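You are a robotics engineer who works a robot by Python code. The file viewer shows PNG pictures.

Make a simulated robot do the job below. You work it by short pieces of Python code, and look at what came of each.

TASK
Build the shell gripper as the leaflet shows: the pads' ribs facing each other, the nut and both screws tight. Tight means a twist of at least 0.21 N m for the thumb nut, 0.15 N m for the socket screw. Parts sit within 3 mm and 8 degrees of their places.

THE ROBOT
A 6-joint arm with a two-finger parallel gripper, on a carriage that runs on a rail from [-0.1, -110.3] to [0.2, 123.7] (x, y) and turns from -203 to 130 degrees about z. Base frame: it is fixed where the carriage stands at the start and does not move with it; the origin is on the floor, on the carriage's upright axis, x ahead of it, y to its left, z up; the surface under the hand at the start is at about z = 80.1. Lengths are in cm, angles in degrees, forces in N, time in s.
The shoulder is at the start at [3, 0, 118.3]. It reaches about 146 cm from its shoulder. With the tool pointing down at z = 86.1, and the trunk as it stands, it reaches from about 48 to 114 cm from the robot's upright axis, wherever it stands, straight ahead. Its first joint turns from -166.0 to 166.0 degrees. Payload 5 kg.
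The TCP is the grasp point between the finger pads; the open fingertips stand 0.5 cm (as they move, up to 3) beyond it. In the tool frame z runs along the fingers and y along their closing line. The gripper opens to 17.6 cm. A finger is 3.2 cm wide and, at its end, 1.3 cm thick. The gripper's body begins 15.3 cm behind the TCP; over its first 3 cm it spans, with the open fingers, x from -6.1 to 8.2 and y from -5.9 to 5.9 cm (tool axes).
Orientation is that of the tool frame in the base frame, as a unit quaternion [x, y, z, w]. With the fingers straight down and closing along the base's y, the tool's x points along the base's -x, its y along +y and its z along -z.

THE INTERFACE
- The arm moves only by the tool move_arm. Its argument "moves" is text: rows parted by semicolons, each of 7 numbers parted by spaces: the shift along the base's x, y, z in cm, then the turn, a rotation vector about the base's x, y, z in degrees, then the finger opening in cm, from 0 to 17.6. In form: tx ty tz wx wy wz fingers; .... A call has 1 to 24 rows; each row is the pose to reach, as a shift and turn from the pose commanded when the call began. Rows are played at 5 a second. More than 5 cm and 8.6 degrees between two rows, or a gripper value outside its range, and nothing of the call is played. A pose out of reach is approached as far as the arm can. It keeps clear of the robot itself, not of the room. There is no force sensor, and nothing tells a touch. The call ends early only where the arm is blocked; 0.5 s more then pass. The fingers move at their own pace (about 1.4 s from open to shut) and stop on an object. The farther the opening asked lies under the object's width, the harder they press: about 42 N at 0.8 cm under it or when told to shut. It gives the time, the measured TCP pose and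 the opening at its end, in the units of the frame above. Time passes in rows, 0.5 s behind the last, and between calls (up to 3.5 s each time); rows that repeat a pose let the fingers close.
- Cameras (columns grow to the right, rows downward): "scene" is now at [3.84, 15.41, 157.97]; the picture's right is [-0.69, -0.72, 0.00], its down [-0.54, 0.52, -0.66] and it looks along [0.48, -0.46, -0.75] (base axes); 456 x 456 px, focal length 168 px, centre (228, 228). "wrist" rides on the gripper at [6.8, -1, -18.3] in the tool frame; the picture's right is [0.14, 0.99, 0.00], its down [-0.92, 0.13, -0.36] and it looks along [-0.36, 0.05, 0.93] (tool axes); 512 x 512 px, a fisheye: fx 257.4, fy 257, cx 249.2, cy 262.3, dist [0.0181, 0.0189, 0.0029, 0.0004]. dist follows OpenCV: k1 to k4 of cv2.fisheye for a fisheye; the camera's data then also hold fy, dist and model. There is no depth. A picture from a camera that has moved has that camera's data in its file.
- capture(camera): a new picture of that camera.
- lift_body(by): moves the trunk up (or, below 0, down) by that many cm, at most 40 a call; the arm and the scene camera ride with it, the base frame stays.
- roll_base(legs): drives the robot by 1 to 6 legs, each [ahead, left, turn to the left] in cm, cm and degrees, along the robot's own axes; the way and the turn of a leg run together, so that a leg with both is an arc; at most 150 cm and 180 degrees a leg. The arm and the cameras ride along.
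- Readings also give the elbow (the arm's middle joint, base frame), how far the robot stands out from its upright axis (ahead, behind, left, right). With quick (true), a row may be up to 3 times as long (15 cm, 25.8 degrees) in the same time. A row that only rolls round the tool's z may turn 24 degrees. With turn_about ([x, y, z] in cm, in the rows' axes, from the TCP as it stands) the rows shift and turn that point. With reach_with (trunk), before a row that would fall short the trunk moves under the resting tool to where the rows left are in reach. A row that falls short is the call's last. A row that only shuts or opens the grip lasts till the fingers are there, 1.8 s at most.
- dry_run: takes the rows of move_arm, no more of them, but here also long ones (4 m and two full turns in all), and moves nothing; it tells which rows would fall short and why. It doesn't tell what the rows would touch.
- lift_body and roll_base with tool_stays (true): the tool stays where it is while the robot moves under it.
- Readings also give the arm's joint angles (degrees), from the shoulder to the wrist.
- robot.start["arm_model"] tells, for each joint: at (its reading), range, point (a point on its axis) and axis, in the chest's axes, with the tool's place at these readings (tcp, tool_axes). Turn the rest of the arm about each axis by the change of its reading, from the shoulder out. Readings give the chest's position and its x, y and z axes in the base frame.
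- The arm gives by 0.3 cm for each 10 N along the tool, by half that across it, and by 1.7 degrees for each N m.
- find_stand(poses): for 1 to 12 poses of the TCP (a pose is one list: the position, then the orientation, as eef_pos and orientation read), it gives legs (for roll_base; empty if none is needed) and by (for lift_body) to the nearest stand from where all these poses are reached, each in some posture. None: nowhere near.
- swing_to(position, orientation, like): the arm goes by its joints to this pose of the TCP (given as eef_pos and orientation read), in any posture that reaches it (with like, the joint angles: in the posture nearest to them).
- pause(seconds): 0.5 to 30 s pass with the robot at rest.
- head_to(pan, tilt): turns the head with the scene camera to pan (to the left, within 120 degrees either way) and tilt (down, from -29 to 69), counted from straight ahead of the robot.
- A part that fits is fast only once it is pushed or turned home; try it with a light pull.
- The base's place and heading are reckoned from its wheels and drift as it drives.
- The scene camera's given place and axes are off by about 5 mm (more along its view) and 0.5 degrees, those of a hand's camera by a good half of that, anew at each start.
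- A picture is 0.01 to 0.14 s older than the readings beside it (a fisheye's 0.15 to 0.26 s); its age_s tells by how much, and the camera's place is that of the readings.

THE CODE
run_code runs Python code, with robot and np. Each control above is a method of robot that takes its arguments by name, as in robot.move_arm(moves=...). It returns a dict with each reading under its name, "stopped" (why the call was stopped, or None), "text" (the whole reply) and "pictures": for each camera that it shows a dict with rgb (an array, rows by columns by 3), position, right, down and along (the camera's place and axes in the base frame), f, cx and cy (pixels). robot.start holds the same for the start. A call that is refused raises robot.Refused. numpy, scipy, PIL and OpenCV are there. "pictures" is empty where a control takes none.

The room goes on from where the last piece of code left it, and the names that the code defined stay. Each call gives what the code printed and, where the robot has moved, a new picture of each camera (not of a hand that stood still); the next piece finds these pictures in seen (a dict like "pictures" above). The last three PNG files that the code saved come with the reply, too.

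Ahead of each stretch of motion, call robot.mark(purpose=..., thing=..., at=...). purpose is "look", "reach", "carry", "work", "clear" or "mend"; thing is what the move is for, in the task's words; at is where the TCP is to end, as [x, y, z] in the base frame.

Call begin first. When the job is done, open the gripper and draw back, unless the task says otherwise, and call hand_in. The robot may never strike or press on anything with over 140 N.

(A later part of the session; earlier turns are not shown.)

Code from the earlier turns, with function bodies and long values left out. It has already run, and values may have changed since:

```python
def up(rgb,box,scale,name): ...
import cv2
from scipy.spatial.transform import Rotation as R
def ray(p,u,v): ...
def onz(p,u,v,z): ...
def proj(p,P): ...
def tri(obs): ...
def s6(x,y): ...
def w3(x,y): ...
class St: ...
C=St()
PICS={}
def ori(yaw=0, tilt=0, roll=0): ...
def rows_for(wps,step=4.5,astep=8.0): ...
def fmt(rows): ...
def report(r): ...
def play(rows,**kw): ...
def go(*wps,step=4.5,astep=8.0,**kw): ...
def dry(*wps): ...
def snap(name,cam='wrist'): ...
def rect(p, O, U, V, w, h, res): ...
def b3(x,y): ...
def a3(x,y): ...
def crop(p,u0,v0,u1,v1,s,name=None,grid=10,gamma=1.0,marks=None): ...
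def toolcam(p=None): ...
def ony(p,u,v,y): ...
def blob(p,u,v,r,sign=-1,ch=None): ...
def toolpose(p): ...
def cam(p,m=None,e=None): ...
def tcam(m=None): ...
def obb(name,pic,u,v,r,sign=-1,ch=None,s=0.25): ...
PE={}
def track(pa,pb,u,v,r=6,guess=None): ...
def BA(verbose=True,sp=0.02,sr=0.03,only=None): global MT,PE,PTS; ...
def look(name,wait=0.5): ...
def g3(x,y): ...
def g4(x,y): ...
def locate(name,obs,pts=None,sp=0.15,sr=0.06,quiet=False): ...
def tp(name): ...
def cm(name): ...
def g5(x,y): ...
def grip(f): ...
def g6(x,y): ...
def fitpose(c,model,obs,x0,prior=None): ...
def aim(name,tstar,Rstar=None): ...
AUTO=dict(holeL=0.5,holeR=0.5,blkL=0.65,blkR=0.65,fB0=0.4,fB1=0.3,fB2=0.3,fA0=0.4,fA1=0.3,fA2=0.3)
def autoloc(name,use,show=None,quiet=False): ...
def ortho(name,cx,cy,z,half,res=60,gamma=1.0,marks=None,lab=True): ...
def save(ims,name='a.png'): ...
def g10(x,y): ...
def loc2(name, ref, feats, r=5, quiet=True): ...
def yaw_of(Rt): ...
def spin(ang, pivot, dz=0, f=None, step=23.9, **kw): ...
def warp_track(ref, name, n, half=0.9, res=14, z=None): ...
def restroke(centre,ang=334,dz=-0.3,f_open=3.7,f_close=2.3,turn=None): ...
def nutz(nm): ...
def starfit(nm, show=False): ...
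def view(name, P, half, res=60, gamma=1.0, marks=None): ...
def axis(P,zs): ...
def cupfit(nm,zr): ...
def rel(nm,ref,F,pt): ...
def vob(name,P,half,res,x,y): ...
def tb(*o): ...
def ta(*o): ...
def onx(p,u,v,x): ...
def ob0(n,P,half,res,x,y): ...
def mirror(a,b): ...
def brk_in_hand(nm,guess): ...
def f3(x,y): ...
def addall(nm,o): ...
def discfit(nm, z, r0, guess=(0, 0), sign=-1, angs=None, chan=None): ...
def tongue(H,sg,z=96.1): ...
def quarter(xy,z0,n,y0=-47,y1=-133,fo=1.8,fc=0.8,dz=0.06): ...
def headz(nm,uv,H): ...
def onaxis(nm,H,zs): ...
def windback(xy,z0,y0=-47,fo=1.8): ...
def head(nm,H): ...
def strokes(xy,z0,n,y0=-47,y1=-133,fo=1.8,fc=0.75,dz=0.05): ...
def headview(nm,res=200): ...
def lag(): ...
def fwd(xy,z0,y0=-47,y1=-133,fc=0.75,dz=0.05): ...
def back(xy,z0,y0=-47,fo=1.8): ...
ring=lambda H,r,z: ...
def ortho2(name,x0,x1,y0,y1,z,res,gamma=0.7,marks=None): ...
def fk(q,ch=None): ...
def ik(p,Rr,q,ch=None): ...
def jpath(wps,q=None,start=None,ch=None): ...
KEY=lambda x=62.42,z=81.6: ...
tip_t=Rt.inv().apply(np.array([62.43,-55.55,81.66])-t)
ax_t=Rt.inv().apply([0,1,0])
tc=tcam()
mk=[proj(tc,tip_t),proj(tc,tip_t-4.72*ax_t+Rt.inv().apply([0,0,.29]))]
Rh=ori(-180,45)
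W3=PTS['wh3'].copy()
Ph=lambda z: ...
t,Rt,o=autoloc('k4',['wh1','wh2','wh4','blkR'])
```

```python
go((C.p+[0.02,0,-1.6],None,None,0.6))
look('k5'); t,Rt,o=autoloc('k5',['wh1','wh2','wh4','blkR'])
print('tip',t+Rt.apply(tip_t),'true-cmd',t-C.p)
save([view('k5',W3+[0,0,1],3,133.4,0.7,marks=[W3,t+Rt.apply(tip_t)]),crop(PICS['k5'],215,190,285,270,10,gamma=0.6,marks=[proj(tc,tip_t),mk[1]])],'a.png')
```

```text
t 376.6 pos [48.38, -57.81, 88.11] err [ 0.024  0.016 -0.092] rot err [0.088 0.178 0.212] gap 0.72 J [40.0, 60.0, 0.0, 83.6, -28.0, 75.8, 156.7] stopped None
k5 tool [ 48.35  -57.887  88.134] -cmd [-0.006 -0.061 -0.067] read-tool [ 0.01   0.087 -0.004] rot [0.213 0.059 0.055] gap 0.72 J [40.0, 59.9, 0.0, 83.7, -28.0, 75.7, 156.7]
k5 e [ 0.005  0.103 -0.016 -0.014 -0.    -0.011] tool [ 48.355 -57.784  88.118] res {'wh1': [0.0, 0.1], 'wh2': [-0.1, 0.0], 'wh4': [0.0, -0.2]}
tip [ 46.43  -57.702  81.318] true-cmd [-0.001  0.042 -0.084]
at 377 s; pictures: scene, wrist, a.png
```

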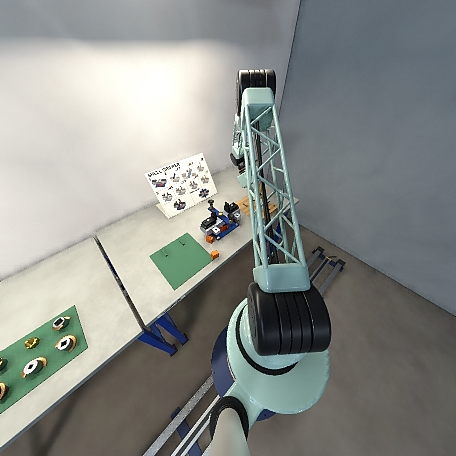

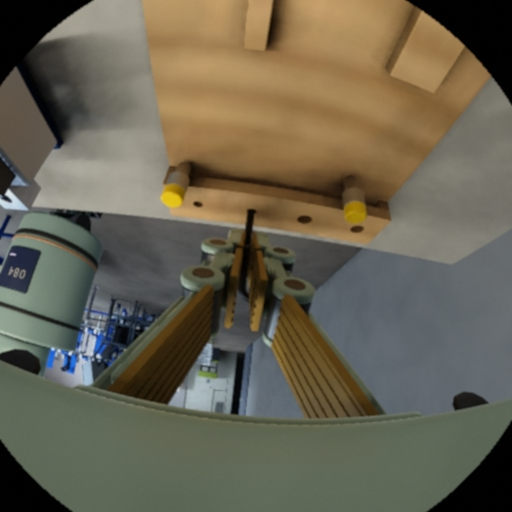

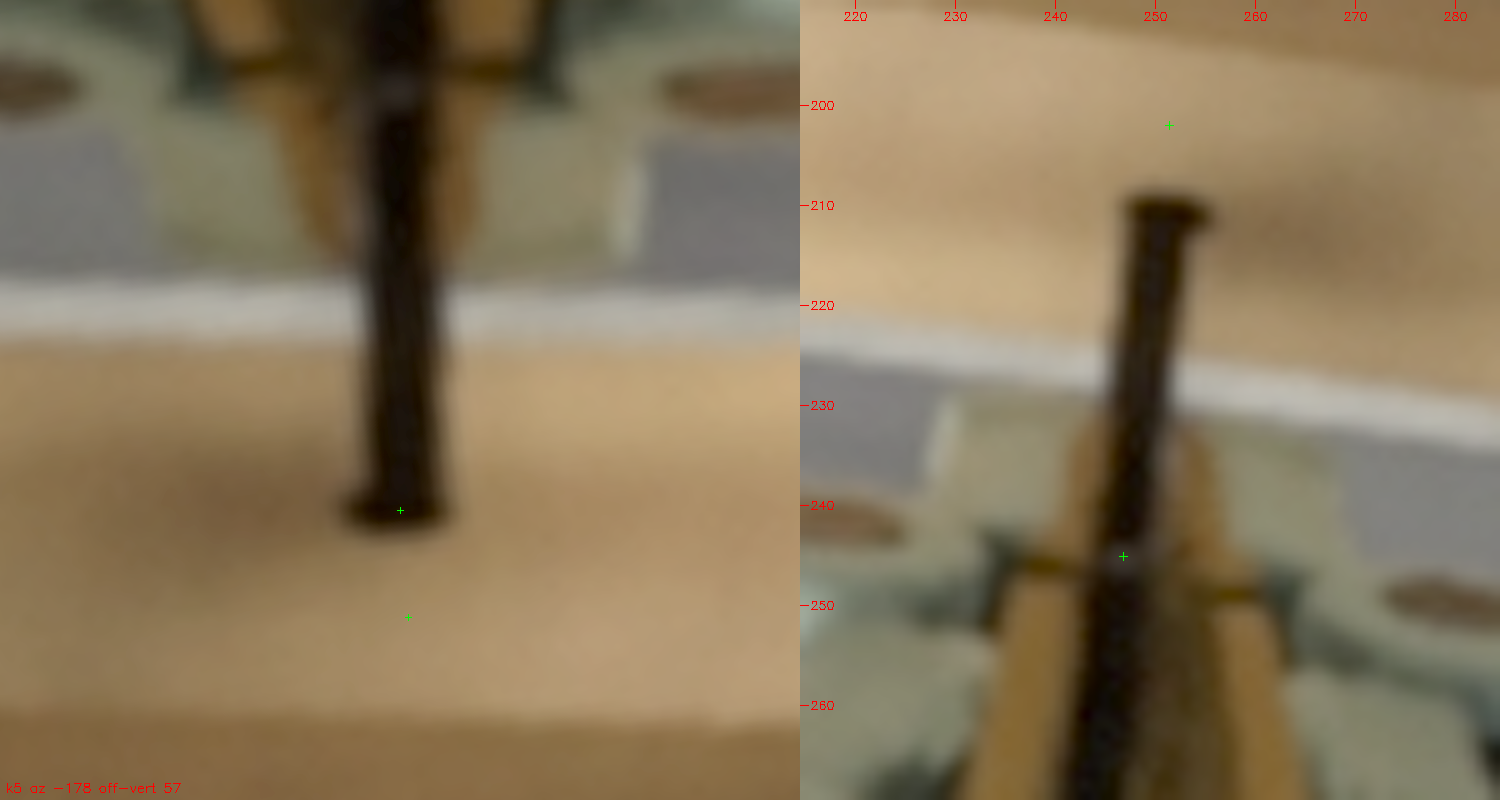

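```python
go((C.p+[0,-0.04,-0.65],None,None,0.35))
look('k6'); t,Rt,o=autoloc('k6',['wh1','wh2','wh4'])
print('tip',t+Rt.apply(tip_t),'true-cmd',t-C.p)
for n in ['k3','k5','k6']: print(n,blob(PICS[n],*mk[1],2.0,sign=1,ch=2))
save([view('k6',W3+[0,0,1],3,133.4,0.7,marks=[W3,t+Rt.apply(tip_t)]),crop(PICS['k6'],215,190,285,270,10,gamma=0.5,marks=[proj(tc,tip_t),mk[1]])],'a.png')
```

```text
t 378.0 pos [48.27, -57.91, 87.64] err [-0.086 -0.044  0.088] rot err [0.15  0.028 0.062] gap 0.72 J [40.0, 60.3, 0.0, 83.6, -28.0, 75.4, 156.8] stopped None
k6 tool [ 48.294 -57.791  87.692] -cmd [-0.062  0.075  0.14 ] read-tool [-0.024 -0.129 -0.062] rot [-0.008  0.168  0.032] gap 0.72 J [40.0, 60.3, 0.0, 83.6, -28.0, 75.4, 156.8]
k6 e [ 0.061  0.017 -0.147  0.008 -0.002  0.004] tool [ 48.355 -57.774  87.544] res {'wh1': [-0.0, -0.1], 'wh2': [0.0, 0.0], 'wh4': [-0.0, 0.0]}
tip [ 46.417 -57.715  80.748] true-cmd [-0.001  0.092 -0.007]
k3 (np.float64(246.84), np.float64(245.44))
k5 (np.float64(246.76), np.float64(245.55))
k6 (np.float64(246.77), np.float64(245.46))
at 378 s; pictures: scene, wrist, a.png
```

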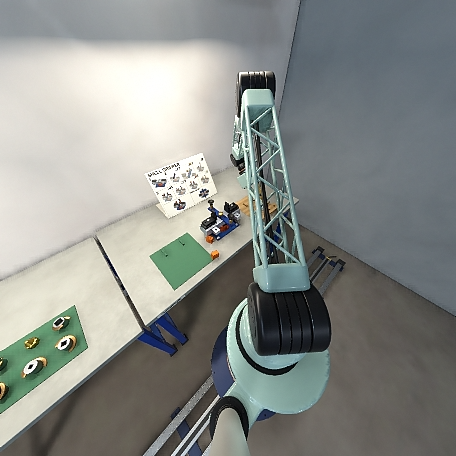

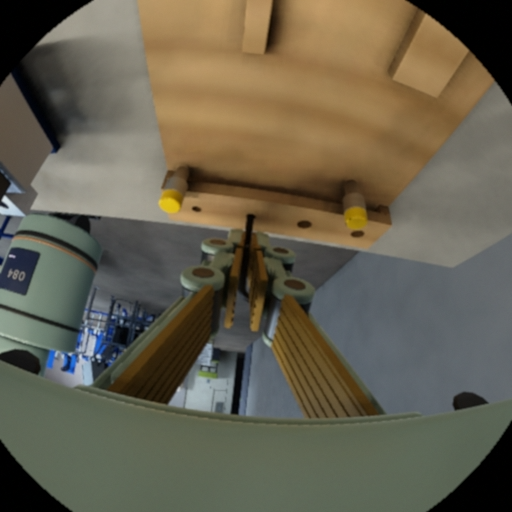

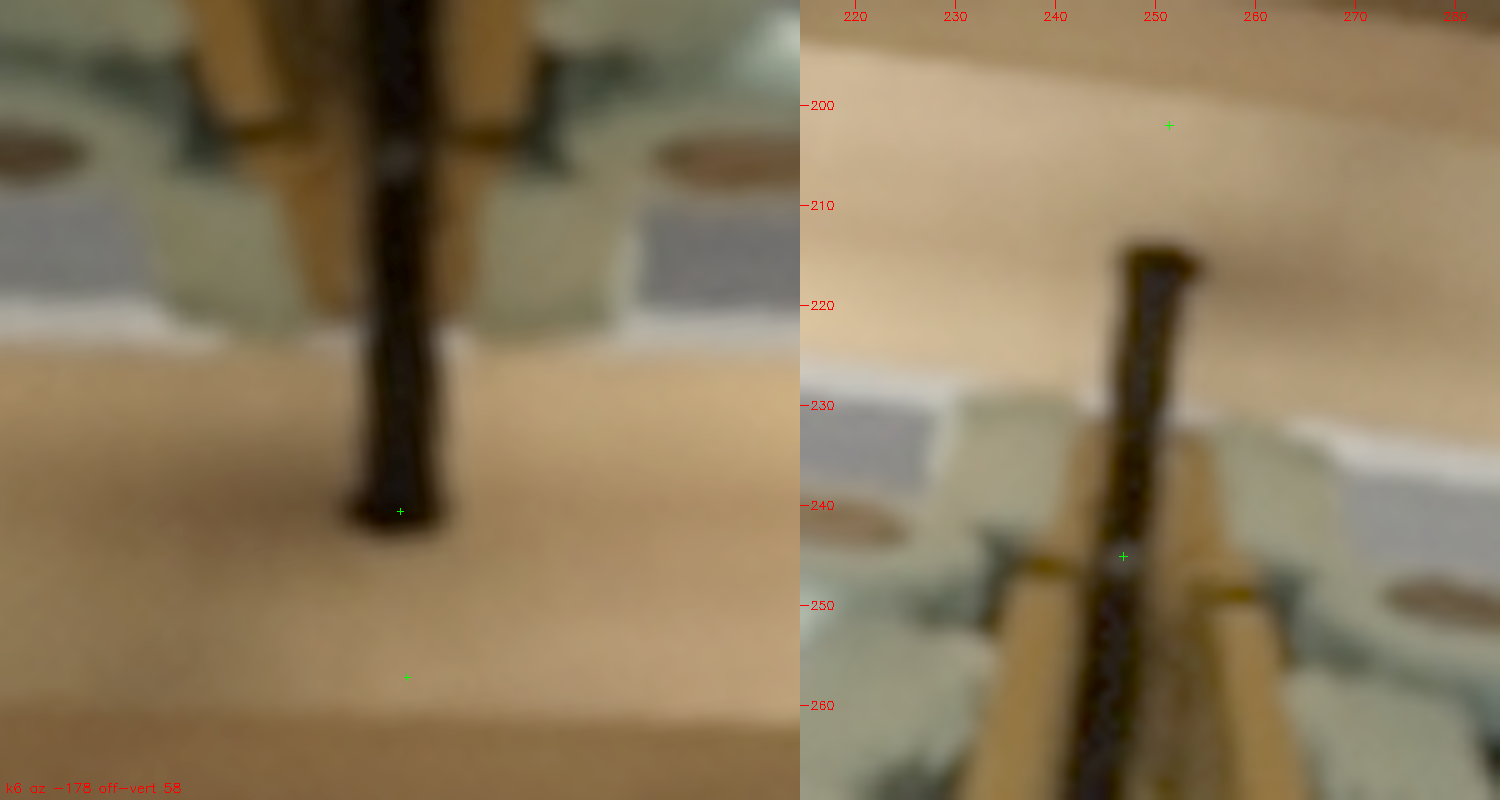

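```python
robot.mark(purpose='clear',thing='hex key',at=C.p.tolist())
go((None,None,1.0),(None,None,1.6),(None,None,2.4),(None,None,3.4))
look('k7'); t,Rt,o=autoloc('k7',['wh1','wh2','wh4'])
save([view('k7',W3+[0,0,4],6,66.7,0.6,marks=[W3,W3+[0,0,7.5]]),cv2.resize(PICS['k7']['rgb'],(800,800),interpolation=cv2.INTER_CUBIC)],'a.png')
```

```text
t 380.2 pos [48.27, -57.92, 87.62] err [-0.086 -0.054  0.068] rot err [0.15  0.028 0.062] gap 3.36 J [40.0, 60.3, 0.0, 83.6, -28.0, 75.4, 156.8] stopped None
k7 tool [ 48.294 -57.79   87.692] -cmd [-0.062  0.076  0.14 ] read-tool [-0.024 -0.13  -0.072] rot [-0.008  0.168  0.029] gap 3.36 J [40.0, 60.3, 0.0, 83.6, -28.0, 75.4, 156.8]
k7 e [ 0.051  0.019 -0.151  0.005 -0.001  0.004] tool [ 48.345 -57.771  87.54 ] res {'wh1': [0.0, -0.1], 'wh2': [-0.1, 0.0], 'wh4': [0.0, 0.0]}
at 381 s; pictures: scene, wrist, a.png
```

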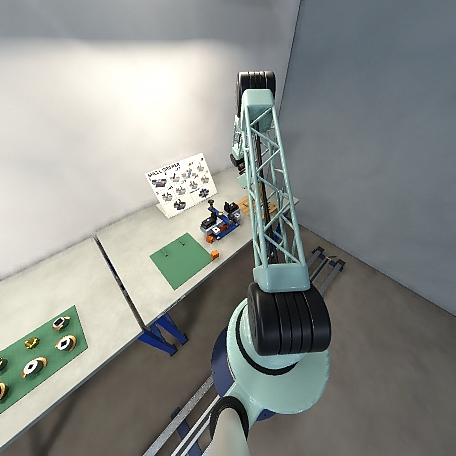

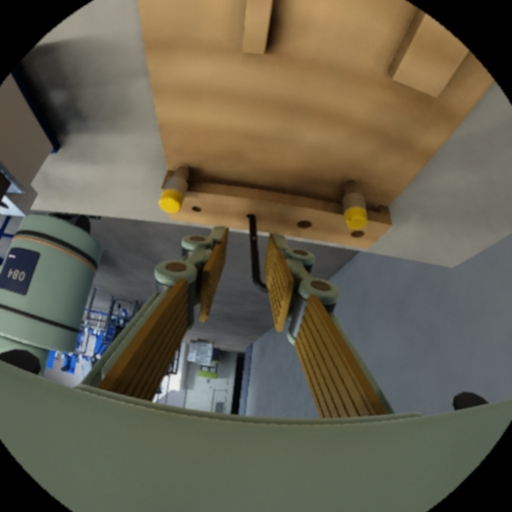

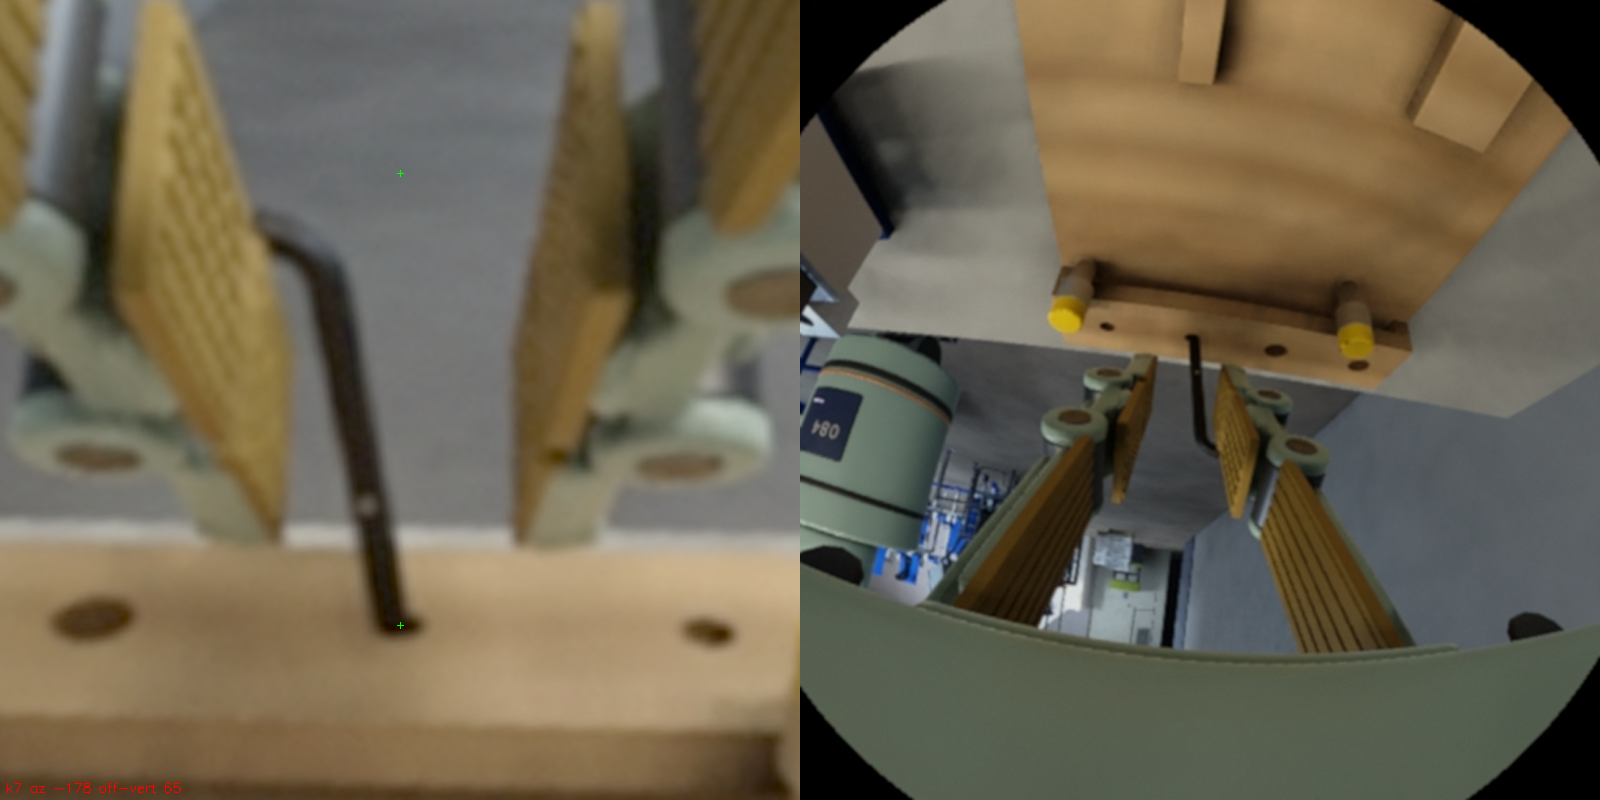

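```python
c=cm('k7')
def keyline(Tp,ax,sh,n=40):
    # centre line of the key: tip Tp, ax from tip to bend, sh along the short leg
    Tp=np.array(Tp,float); r=1.0; L=9.15; pts=[Tp+ax*s for s in np.linspace(0,L-r,12)]
    pts+=[Tp+ax*(L-r)+r*(np.sin(a)*ax+(1-np.cos(a))*sh) for a in np.linspace(0.3,np.pi/2,4)]
    pts+=[Tp+ax*L+sh*s for s in np.linspace(r+0.5,3.2,4)]
    return np.array(pts)
def onxv(name,x,y0,y1,z0,z1,res=70,gamma=0.6,marks=None):
    c=cm(name); im=rect(c,[x,y0,z1],[0,1,0],[0,0,-1],y1-y0,z1-z0,res); im=(255*(im/255.)**gamma).astype(np.uint8).copy()
    for k in range(int(np.ceil(y0)),int(y1)+1):
        u=int((k-y0)*res); cv2.line(im,(u,0),(u,7),(255,0,0),1); cv2.putText(im,str(k),(u-12,18),0,0.38,(255,0,0),1)
    for k in range(int(np.ceil(z0)),int(z1)+1):
        v=int((z1-k)*res); cv2.line(im,(0,v),(7,v),(255,0,0),1); cv2.putText(im,str(k),(8,v+4),0,0.38,(255,0,0),1)
    return im
save([onxv(n,46.42,-62,-54,81,91,90) for n in ['k6','k7']],'a.png')
g=proj(c,[46.7,-58.27,84.4]); uv=blob(PICS['k7'],*g,2.0,sign=1,ch=2); print(g,uv,onx(c,*uv,46.71))
print(onx(cm('k6'),246.77,245.46,46.71))
```

```text
[254.026 234.954] (np.float64(253.48), np.float64(237.69)) [ 46.71  -58.248  84.678]
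[ 46.71  -57.765  85.499]
at 381 s; pictures: a.png
```

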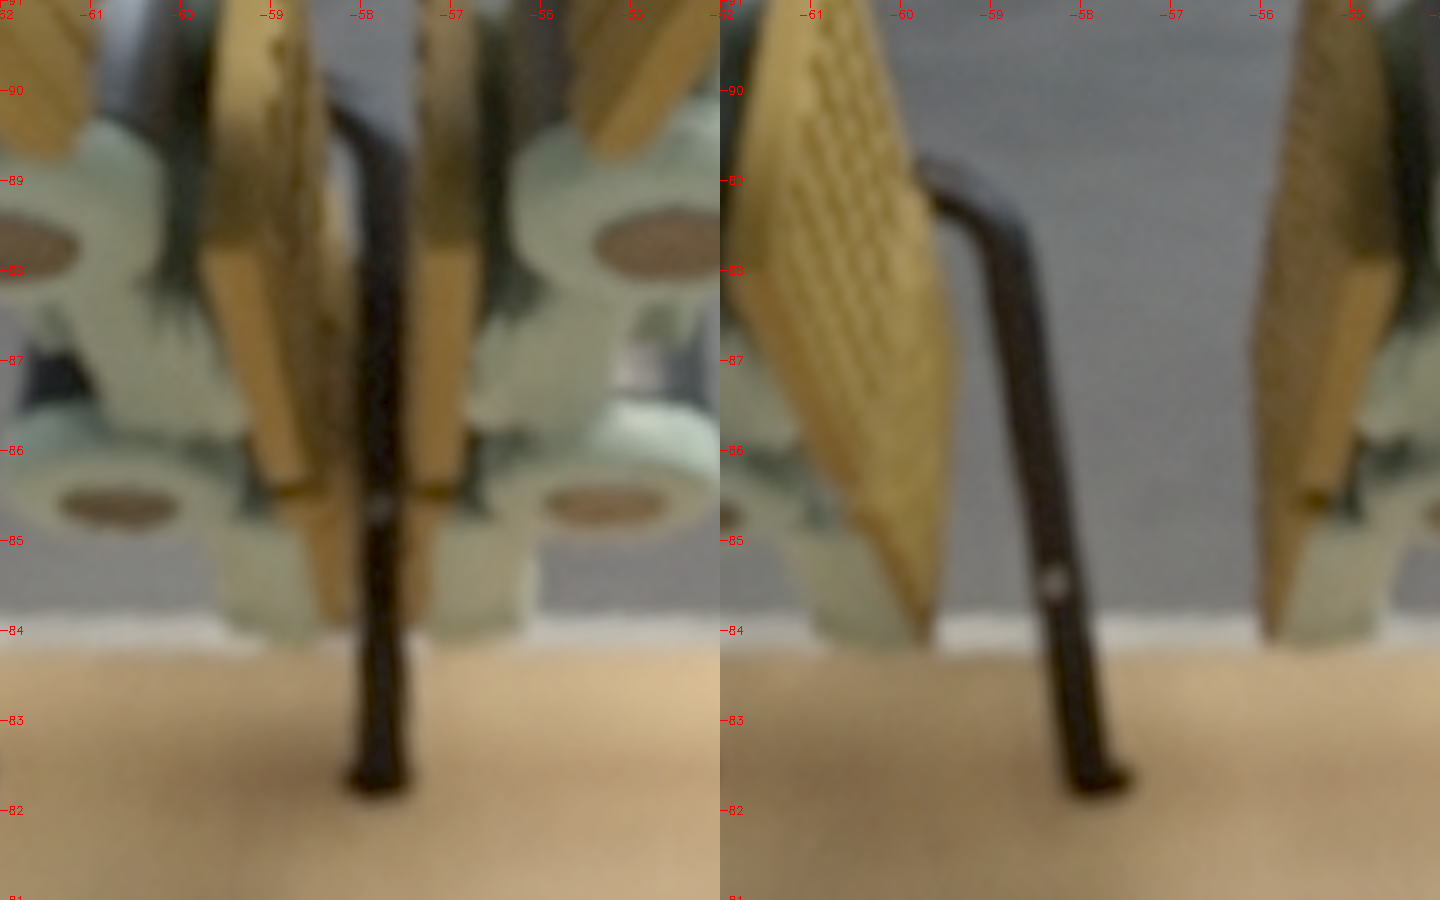

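```python
from scipy.spatial.transform import Slerp
HOLD=(C.p.copy(),C.R)
Rg=ori(-90,-9.1); Kc=np.array([46.42,-58.97,88.98]); Pr=Kc-Rg.apply([1.0,0,1.7]); print(Pr)
robot.mark(purpose='reach',thing='hex key',at=Pr.tolist())
sl=Slerp([0,1],R.concatenate([C.R,Rg]))
p1=C.p-4.2*C.R.apply([0,0,1]); p3=Pr-3.0*Rg.apply([0,0,1])
go((p1,None,3.4,2.2),([50.6,-58.6,94.6],sl(0.3),3.0),([47.0,-60.6,95.0],sl(0.85),2.5),(p3,Rg,2.2))
look('k8'); t,Rt,o=autoloc('k8',['wh1','wh4','blkR'])
KL=keyline([46.42,-57.52,79.95],np.array([0,-.158,.987]),np.array([0,-.987,-.158]))
save([crop(PICS['k8'],205,215,285,315,9,gamma=0.7,marks=proj(cm('k8'),KL)),cv2.resize(PICS['k8']['rgb'],(900,900),interpolation=cv2.INTER_CUBIC)],'a.png')
```

```text
[ 46.42  -60.226  90.5  ]
t 384.4 pos [46.43, -60.71, 93.52] err [ 0.01  -0.009  0.057] rot err [ 0.07  -0.1    0.236] gap 2.14 J [56.7, 43.7, 0.0, 101.0, 7.4, 43.2, 27.4] stopped None
k8 tool [ 46.391 -60.552  93.498] -cmd [-0.029  0.149  0.035] read-tool [ 0.019 -0.178  0.012] rot [-0.014 -0.045 -0.061] gap 2.14 J [56.7, 43.7, 0.0, 101.0, 7.4, 43.1, 27.5]
k8 e [ 0.05  -0.013 -0.055 -0.004 -0.001  0.002] tool [ 46.441 -60.565  93.443] res {'wh1': [0.0, 0.0], 'wh4': [0.0, -0.0], 'blkR': [-0.0, 0.0]}
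at 385 s; pictures: scene, wrist, a.png
```

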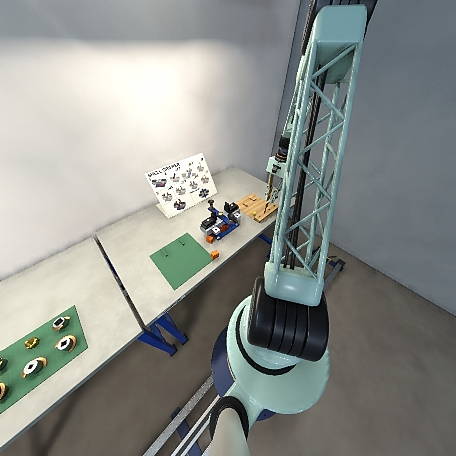

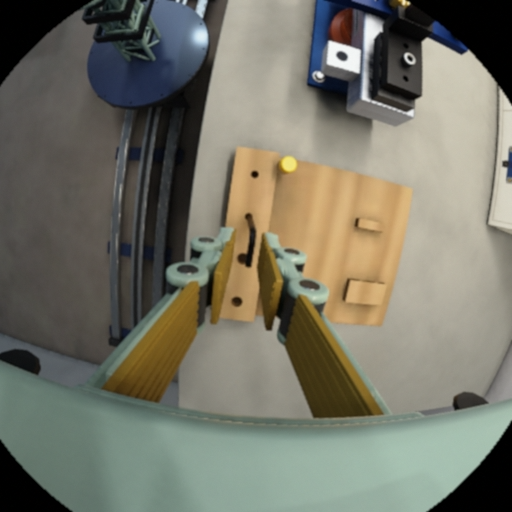

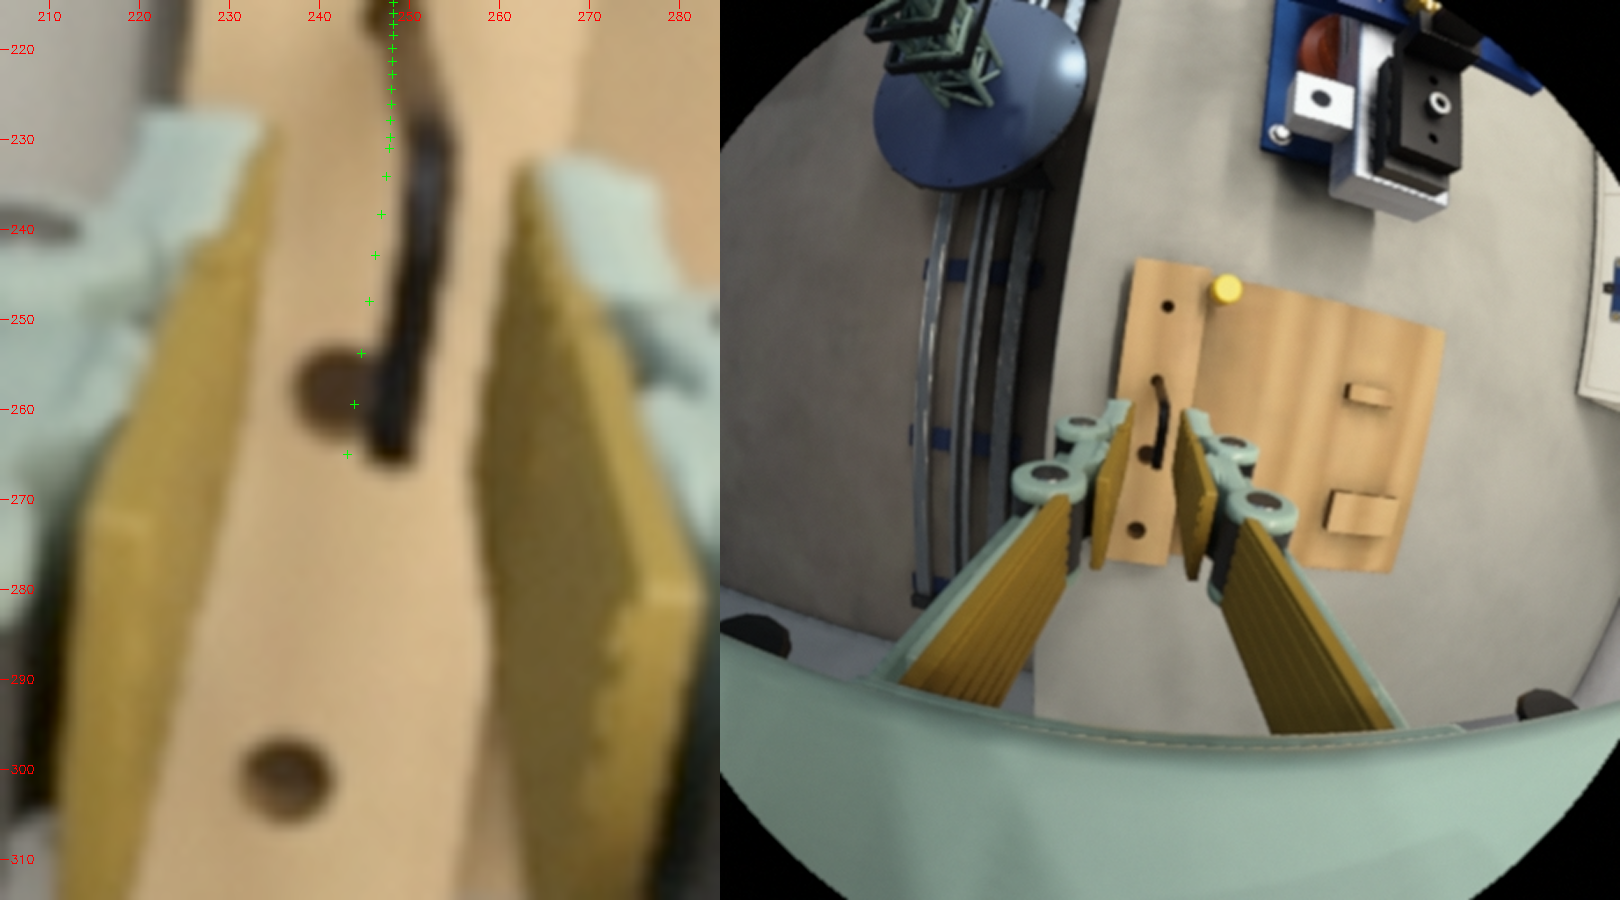

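```python
Pr2=Pr+[0.01,-0.13,0.08]
go((Pr2,None,2.1,1.6))
look('k9'); t,Rt,o=autoloc('k9',['wh1','wh4','blkR'])
go((None,None,1.2),(None,None,0.0))
look('k10'); t,Rt,o=autoloc('k10',['wh1','wh4','blkR'])
KL=keyline([46.42,-57.52,80.05],np.array([0,-.158,.987]),np.array([0,-.987,-.158]))
save([crop(PICS[n],215,205,280,295,10,gamma=0.7,marks=proj(cm(n),KL)) for n in ['k9','k10']],'a.png')
print('corner in tool',Rt.inv().apply(np.array([46.42,-58.97,89.08])-t))
```

```text
t 385.7 pos [46.38, -60.4, 90.57] err [-0.05  -0.044 -0.01 ] rot err [ 0.064 -0.081 -0.006] gap 2.14 J [56.6, 45.5, 0.0, 101.7, 7.8, 40.7, 27.2] stopped None
k9 tool [ 46.385 -60.36   90.566] -cmd [-0.045 -0.004 -0.014] read-tool [ 0.005 -0.06  -0.006] rot [ 0.023 -0.092 -0.091] gap 2.14 J [56.6, 45.5, 0.0, 101.8, 7.8, 40.6, 27.1]
k9 e [ 0.022  0.111 -0.027  0.001 -0.001  0.003] tool [ 46.407 -60.249  90.539] res {'wh1': [0.0, 0.0], 'wh4': [0.0, -0.1], 'blkR': [-0.0, 0.0]}
t 387.1 pos [46.39, -60.42, 90.55] err [-0.04  -0.064 -0.03 ] rot err [-0.017 -0.162 -0.013] gap 0.62 J [56.6, 45.5, 0.0, 101.8, 7.8, 40.6, 27.1] stopped None
k10 tool [ 46.385 -60.353  90.557] -cmd [-0.045  0.003 -0.024] read-tool [ 0.005 -0.067 -0.007] rot [ 0.015 -0.093 -0.094] gap 0.62 J [56.6, 45.5, 0.0, 101.8, 7.8, 40.6, 27.1]
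k10 e [-0.03   0.093  0.015  0.003  0.006 -0.071] tool [ 46.354 -60.26   90.572] res {'wh1': [-1.0, -0.0], 'wh4': [0.5, -0.1], 'blkR': [0.1, 0.1]}
corner in tool [1.038 0.06  1.677]
at 388 s; pictures: scene, wrist, a.png
```

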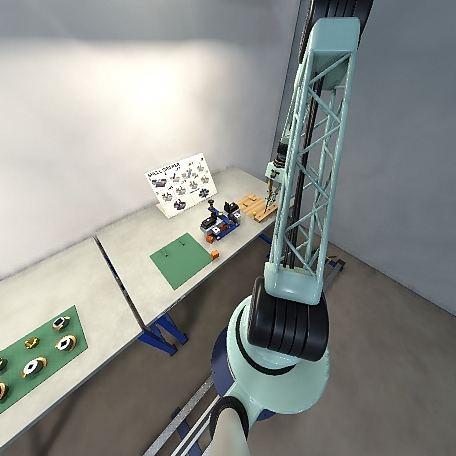

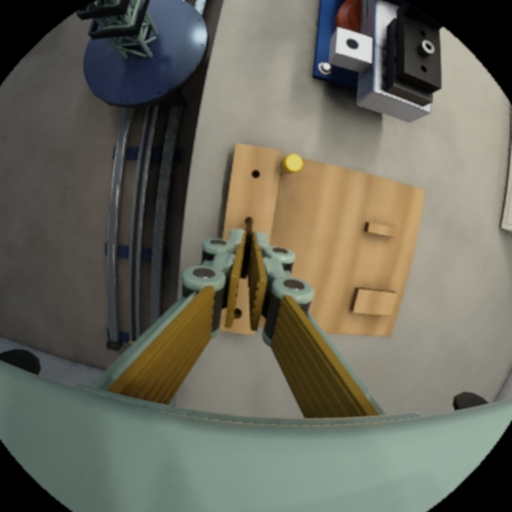

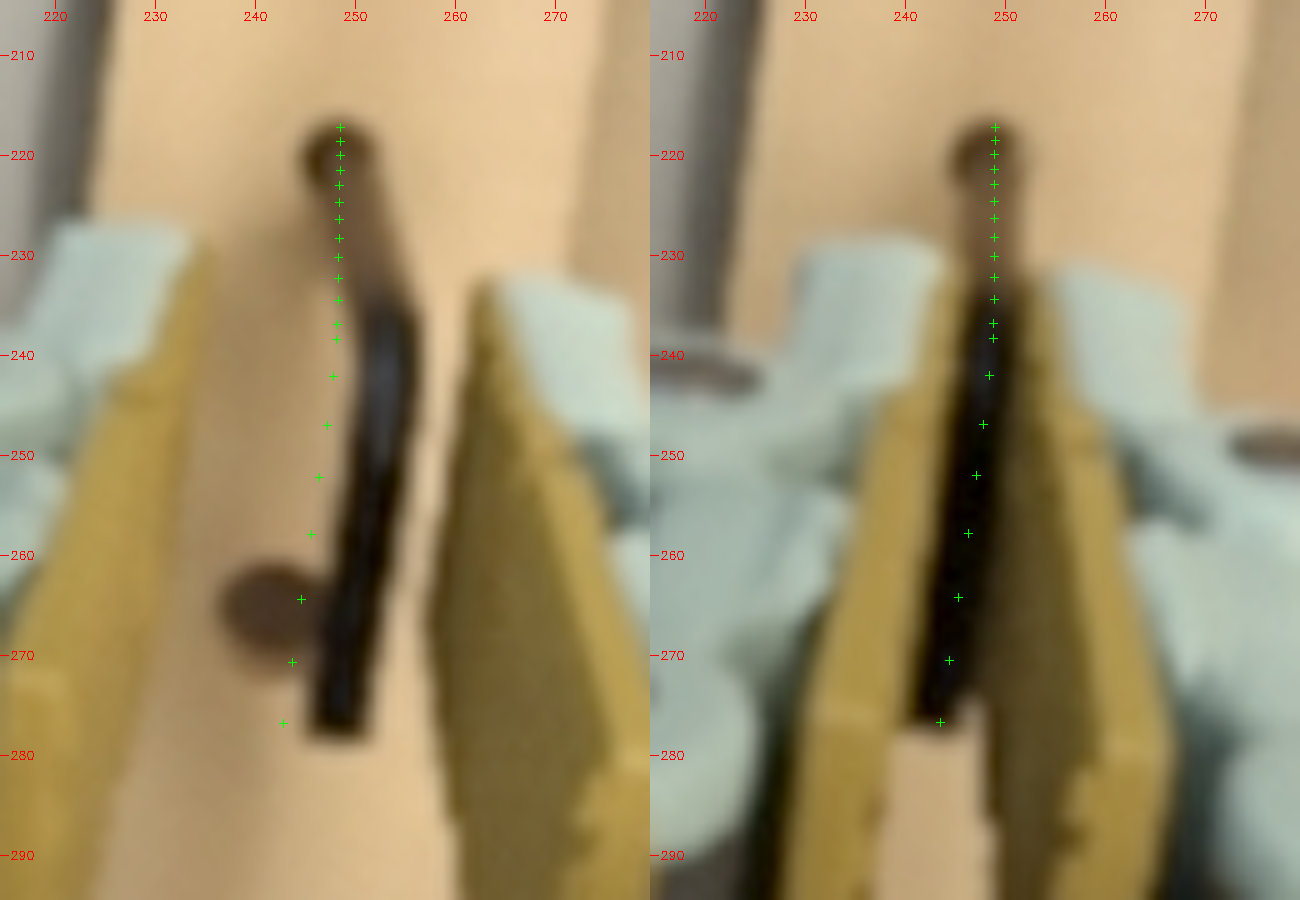

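```python
PE['k10']=PE['k9'].copy(); t,Rt=tp('k10'); RG2=(C.p.copy(),C.R,t.copy(),Rt)
tipD=Rt.inv().apply(np.array([46.41,-57.52,80.05])-t); print('tip in tool',tipD)
robot.mark(purpose='carry',thing='hex key',at=[59.9,-39.8,103.5])
go((C.p-4.5*Rg.apply([0,0,1]),None,None,1.6))
look('k11'); t,Rt,o=autoloc('k11',['wh4','blkR'])
ims=[crop(PICS[n],230,200,270,285,12,gamma=0.8,marks=[proj(tc,tipD),proj(tc,tipD+[0,0,-4.72])]) for n in ['k10','k11']]
save(ims,'a.png')
```

```text
tip in tool [ 1.027 -0.018 10.779]
t 388.7 pos [46.36, -61.2, 95.02] err [-0.07  -0.132 -0.004] rot err [ 0.064 -0.081 -0.006] gap 0.62 J [56.9, 42.9, 0.0, 100.2, 7.1, 44.8, 27.6] stopped None
k11 tool [ 46.344 -61.144  95.127] -cmd [-0.086 -0.076  0.103] read-tool [ 0.026 -0.036 -0.077] rot [ 0.017 -0.107 -0.174] gap 0.62 J [56.9, 42.9, 0.0, 100.3, 7.1, 44.7, 27.6]
k11 e [-0.03   0.084 -0.093 -0.003 -0.001  0.012] tool [ 46.314 -61.06   95.034] res {'wh4': [0.1, -0.0], 'blkR': [-0.1, 0.0]}
at 389 s; pictures: scene, wrist, a.png
```

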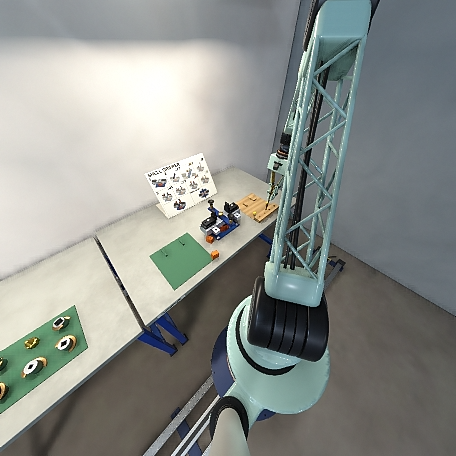

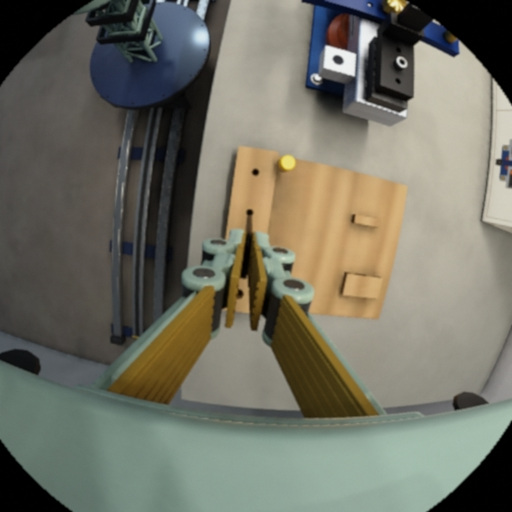

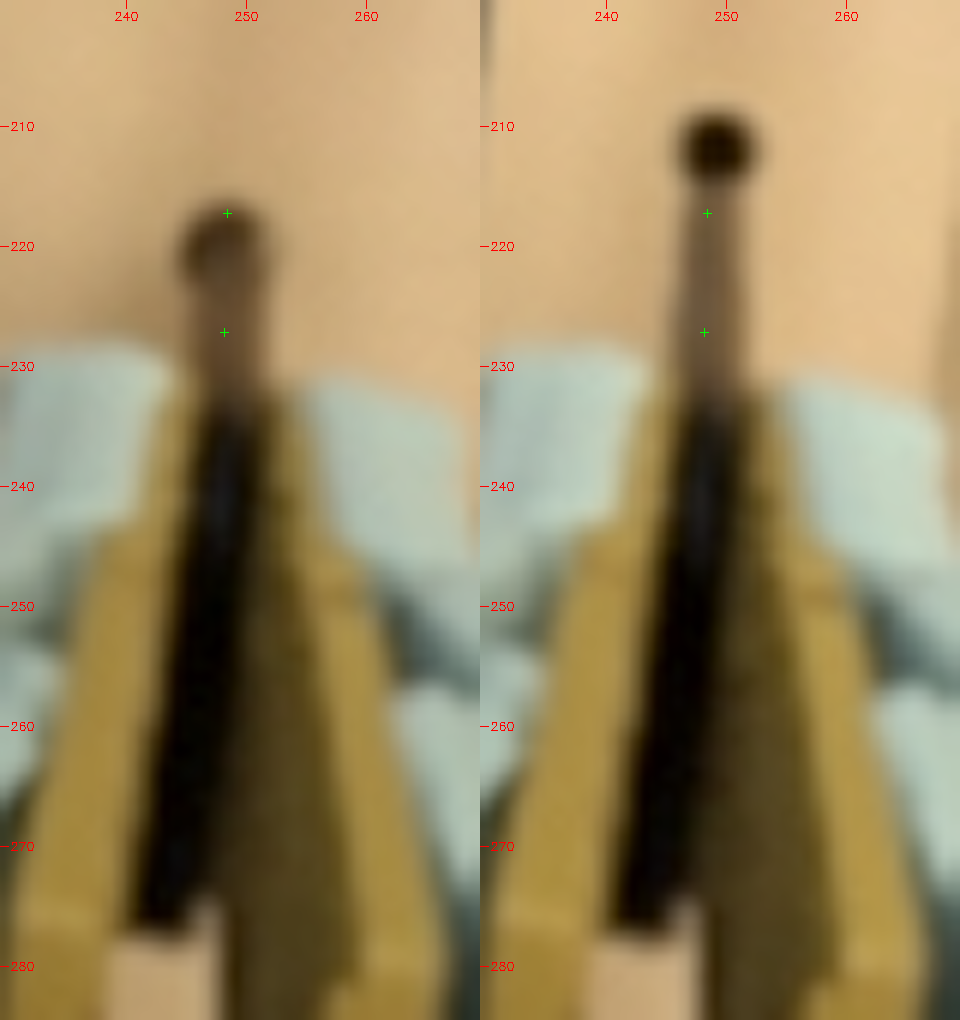

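```python
tipD=np.array([1.03,0.05,10.78])
R1=ori(-40); 
go(([47.0,-59.5,99.0],ori(-80,-6),None),(np.array([55.3,-46.2,94.2])-R1.apply(tipD),R1))
look('k12'); t,Rt,o=autoloc('k12',['wh1','wh2','wh3','wh4','blkR','blkL'])
save([crop(PICS['k12'],230,200,270,260,15,gamma=1.0,marks=[proj(tc,tipD),proj(tc,tipD+[0,0,-4.72])]),view('k12',[58.93,-39.545,92.15],2,225,1.0,marks=[[58.93,-39.545,92.15]])],'a.png')
```

```text
t 391.2 pos [56.05, -46.78, 104.91] err [-0.007  0.12  -0.07 ] rot err [0.118 0.323 0.122] gap 0.62 J [41.3, 31.1, 0.0, 109.3, -0.2, 39.9, -1.3] stopped None
k12 tool [ 55.966 -46.767 104.823] -cmd [-0.091  0.133 -0.157] read-tool [ 0.054 -0.053  0.077] rot [-0.222  0.01  -0.08 ] gap 0.62 J [41.4, 31.0, 0.0, 109.5, -0.1, 39.4, -1.3]
k12 e [ 0.011  0.305  0.008  0.075 -0.005 -0.006] tool [ 55.977 -46.463 104.831] res {'wh1': [0.4, -0.1], 'wh2': [0.2, -0.1], 'wh3': [-0.0, -0.0], 'wh4': [-0.2, 0.0], 'blkR': [-0.5, 0.3], 'blkL': [0.6, -0.2]}
at 392 s; pictures: scene, wrist, a.png
```

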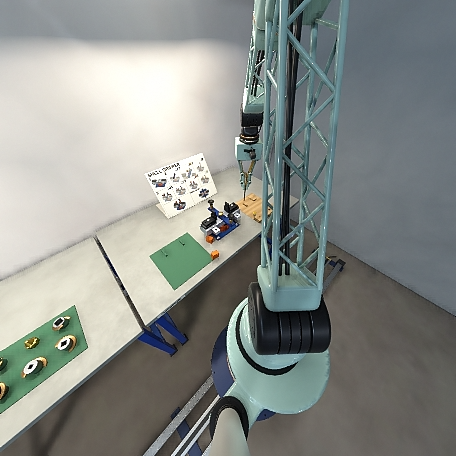

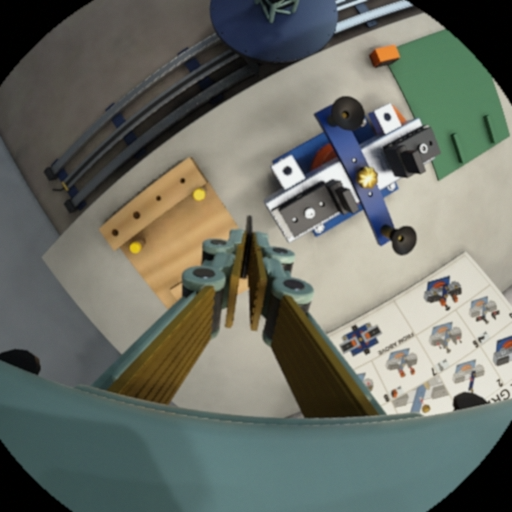

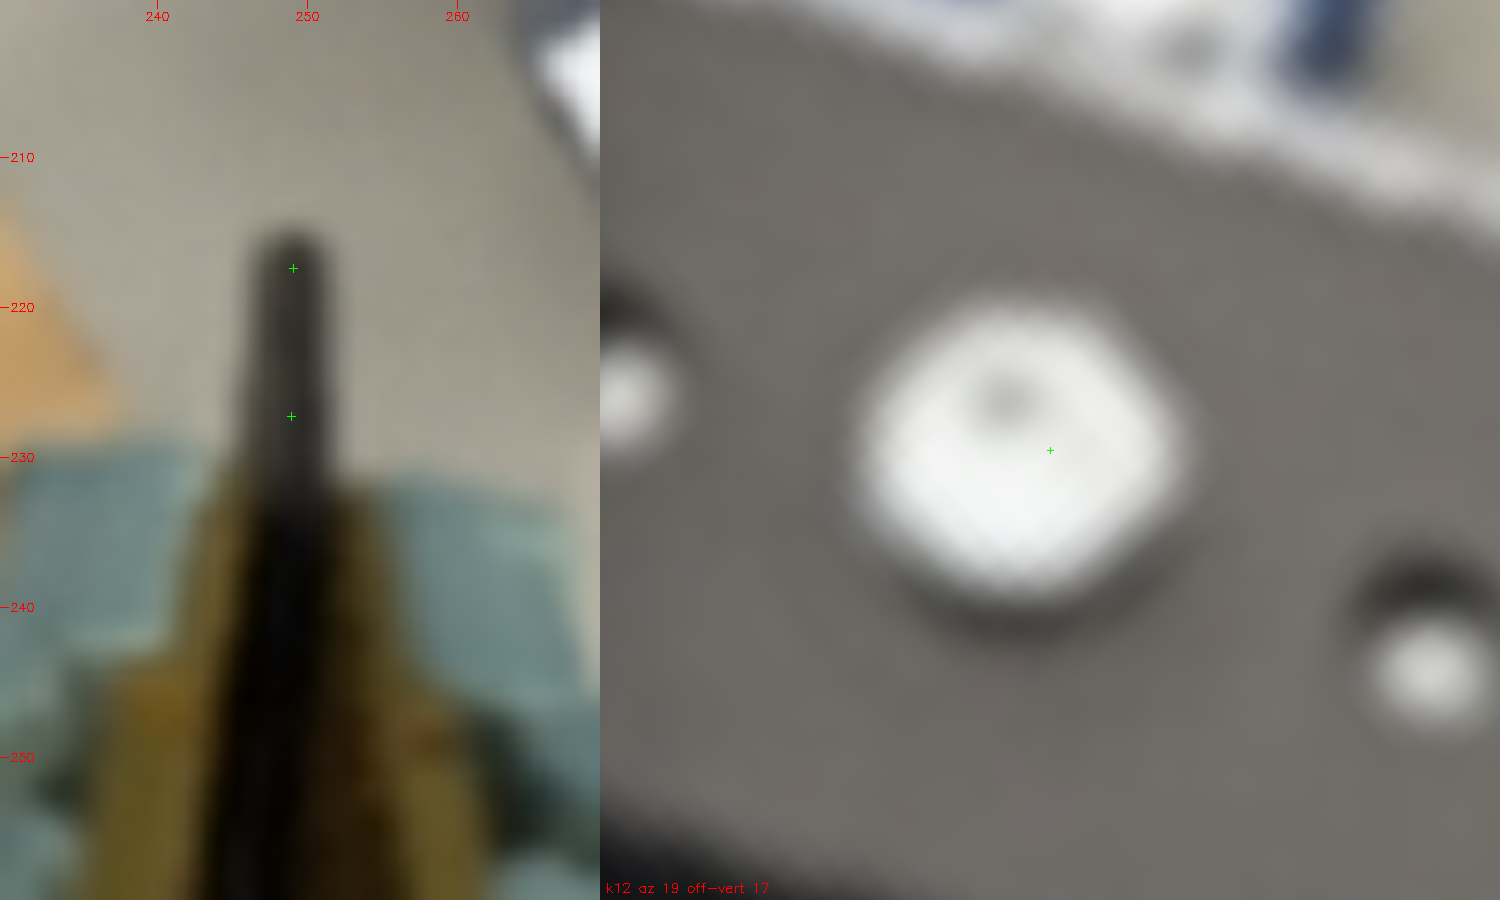

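```python
g=PICS['k12']['rgb'].astype(float).mean(2)
for v in (216,217,218,219,220,222,225):
    row=g[v,242:257]; bg=np.linspace(row[:2].mean(),row[-2:].mean(),15); d=np.clip(bg-row,0,None); print(v,round((d*np.arange(242,257)).sum()/d.sum(),2),round(d.sum()/d.max(),2))
print(np.round(g[210:222,249]), proj(tc,tipD))
HRt=np.array([58.93,-39.545,92.15]); HLt=np.array([58.945,-21.145,92.15])
R1=ori(-30)
go((HRt+[0,0,1.6]-R1.apply(tipD),R1,None,3.0),(HRt+[0,0,0.8]-R1.apply(tipD),None,None,1.0))
look('m0'); t,Rt,o=autoloc('m0',['wh1','wh2','wh3','wh4','blkR','blkL'])
print('tip',t+Rt.apply(tipD))
save([crop(PICS['m0'],222,190,277,245,15,gamma=1.0,marks=[proj(tc,tipD),proj(cm('m0'),HRt)])],'a.png')
```

```text
216 249.02 4.22
217 248.97 4.68
218 248.95 4.9
219 248.96 5.13
220 248.97 5.2
222 248.9 5.13
225 248.74 5.65
[147. 148. 150. 152. 141. 107.  70.  55.  52.  52.  51.  48.] [249.023 217.341]
t 392.9 pos [59.84, -40.04, 103.77] err [0.043 0.063 0.04 ] rot err [-0.14  -0.081 -0.269] gap 0.62 J [35.1, 30.9, 0.0, 111.6, -0.2, 37.4, -4.8] stopped None
m0 tool [ 59.895 -39.881 103.751] -cmd [0.098 0.222 0.021] read-tool [-0.065 -0.149  0.009] rot [-0.179  0.067 -0.318] gap 0.62 J [35.1, 30.9, 0.0, 111.6, -0.2, 37.3, -4.7]
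m0 e [-0.089 -0.058  0.007  0.     0.001  0.022] tool [ 59.806 -39.939 103.757] res {'wh1': [0.1, 0.1], 'wh2': [0.0, 0.0], 'wh3': [-0.0, -0.0], 'wh4': [-0.1, 0.0], 'blkR': [-0.1, -0.1], 'blkL': [0.0, -0.1]}
tip [ 58.929 -39.41   92.977]
at 393 s; pictures: scene, wrist, a.png
```

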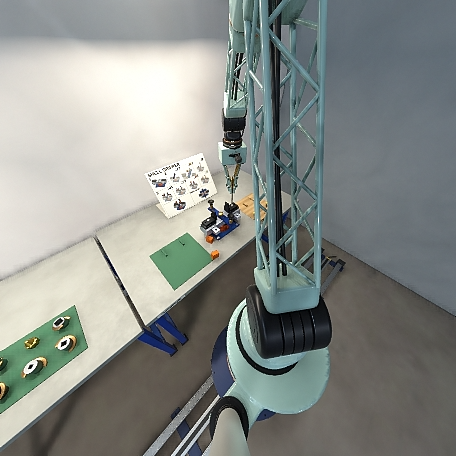

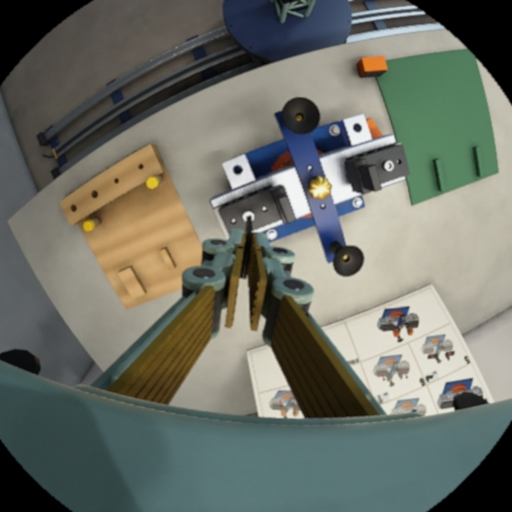

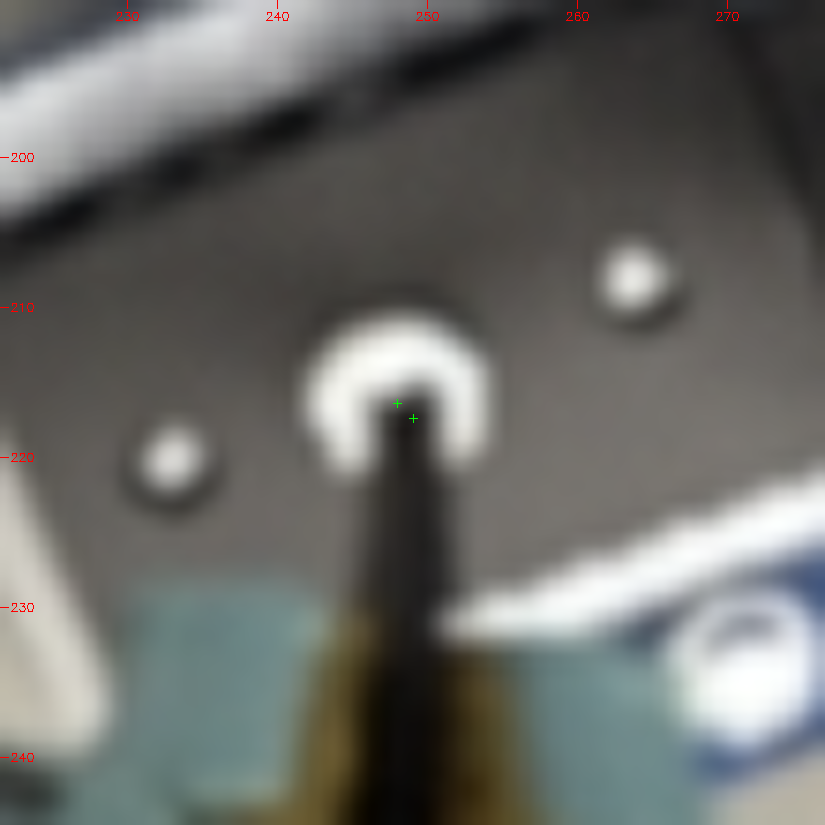

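```python
tipD=np.array([1.02,0.045,10.78])
AUTO.update({'pinRi':0.2,'pinRo':0.2,'pinLi':0.2,'pinLo':0.2})
def sock(nm,H,use=('wh1','wh2','wh3','wh4','blkR','blkL'),pr=True):
    t,Rt,o=autoloc(nm,list(use),quiet=True)
    h=Rt.inv().apply(H-t); d=discfit(nm,h[2],0.65,guess=h[:2],angs=np.arange(-110,111,8))
    hw=t+Rt.apply([d[0],d[1],h[2]]); tip=t+Rt.apply(tipD); c=cm(nm); pins=[]
    for s in (-2,2):
        P=H+[0,s,0]; P[2]=90.78; uv=blob(PICS[nm],*proj(c,P),3.0,sign=1); pins.append(onz(c,*uv,90.78)[:2]-[0,s])
    if pr: print(nm,'head',hw[:2],'r %.2f'%d[2],'pins',pins[0],pins[1],'| tip',tip,'tip-head',(tip-hw)[:2],'true-cmd',t-C.p,'rot',np.degrees((Rt*C.R.inv()).as_rotvec()))
    return tip-hw,t,Rt
e,t,Rt=sock('m0',HRt)
```

```text
m0 head [ 58.972 -39.554] r 0.69 pins [ 58.915 -39.527] [ 58.93  -39.513] | tip [ 58.935 -39.42   92.977] tip-head [-0.036  0.134] true-cmd [0.009 0.164 0.027] rot [-0.179  0.068 -0.296]
at 393 s; pictures: none, as the robot has not moved
```

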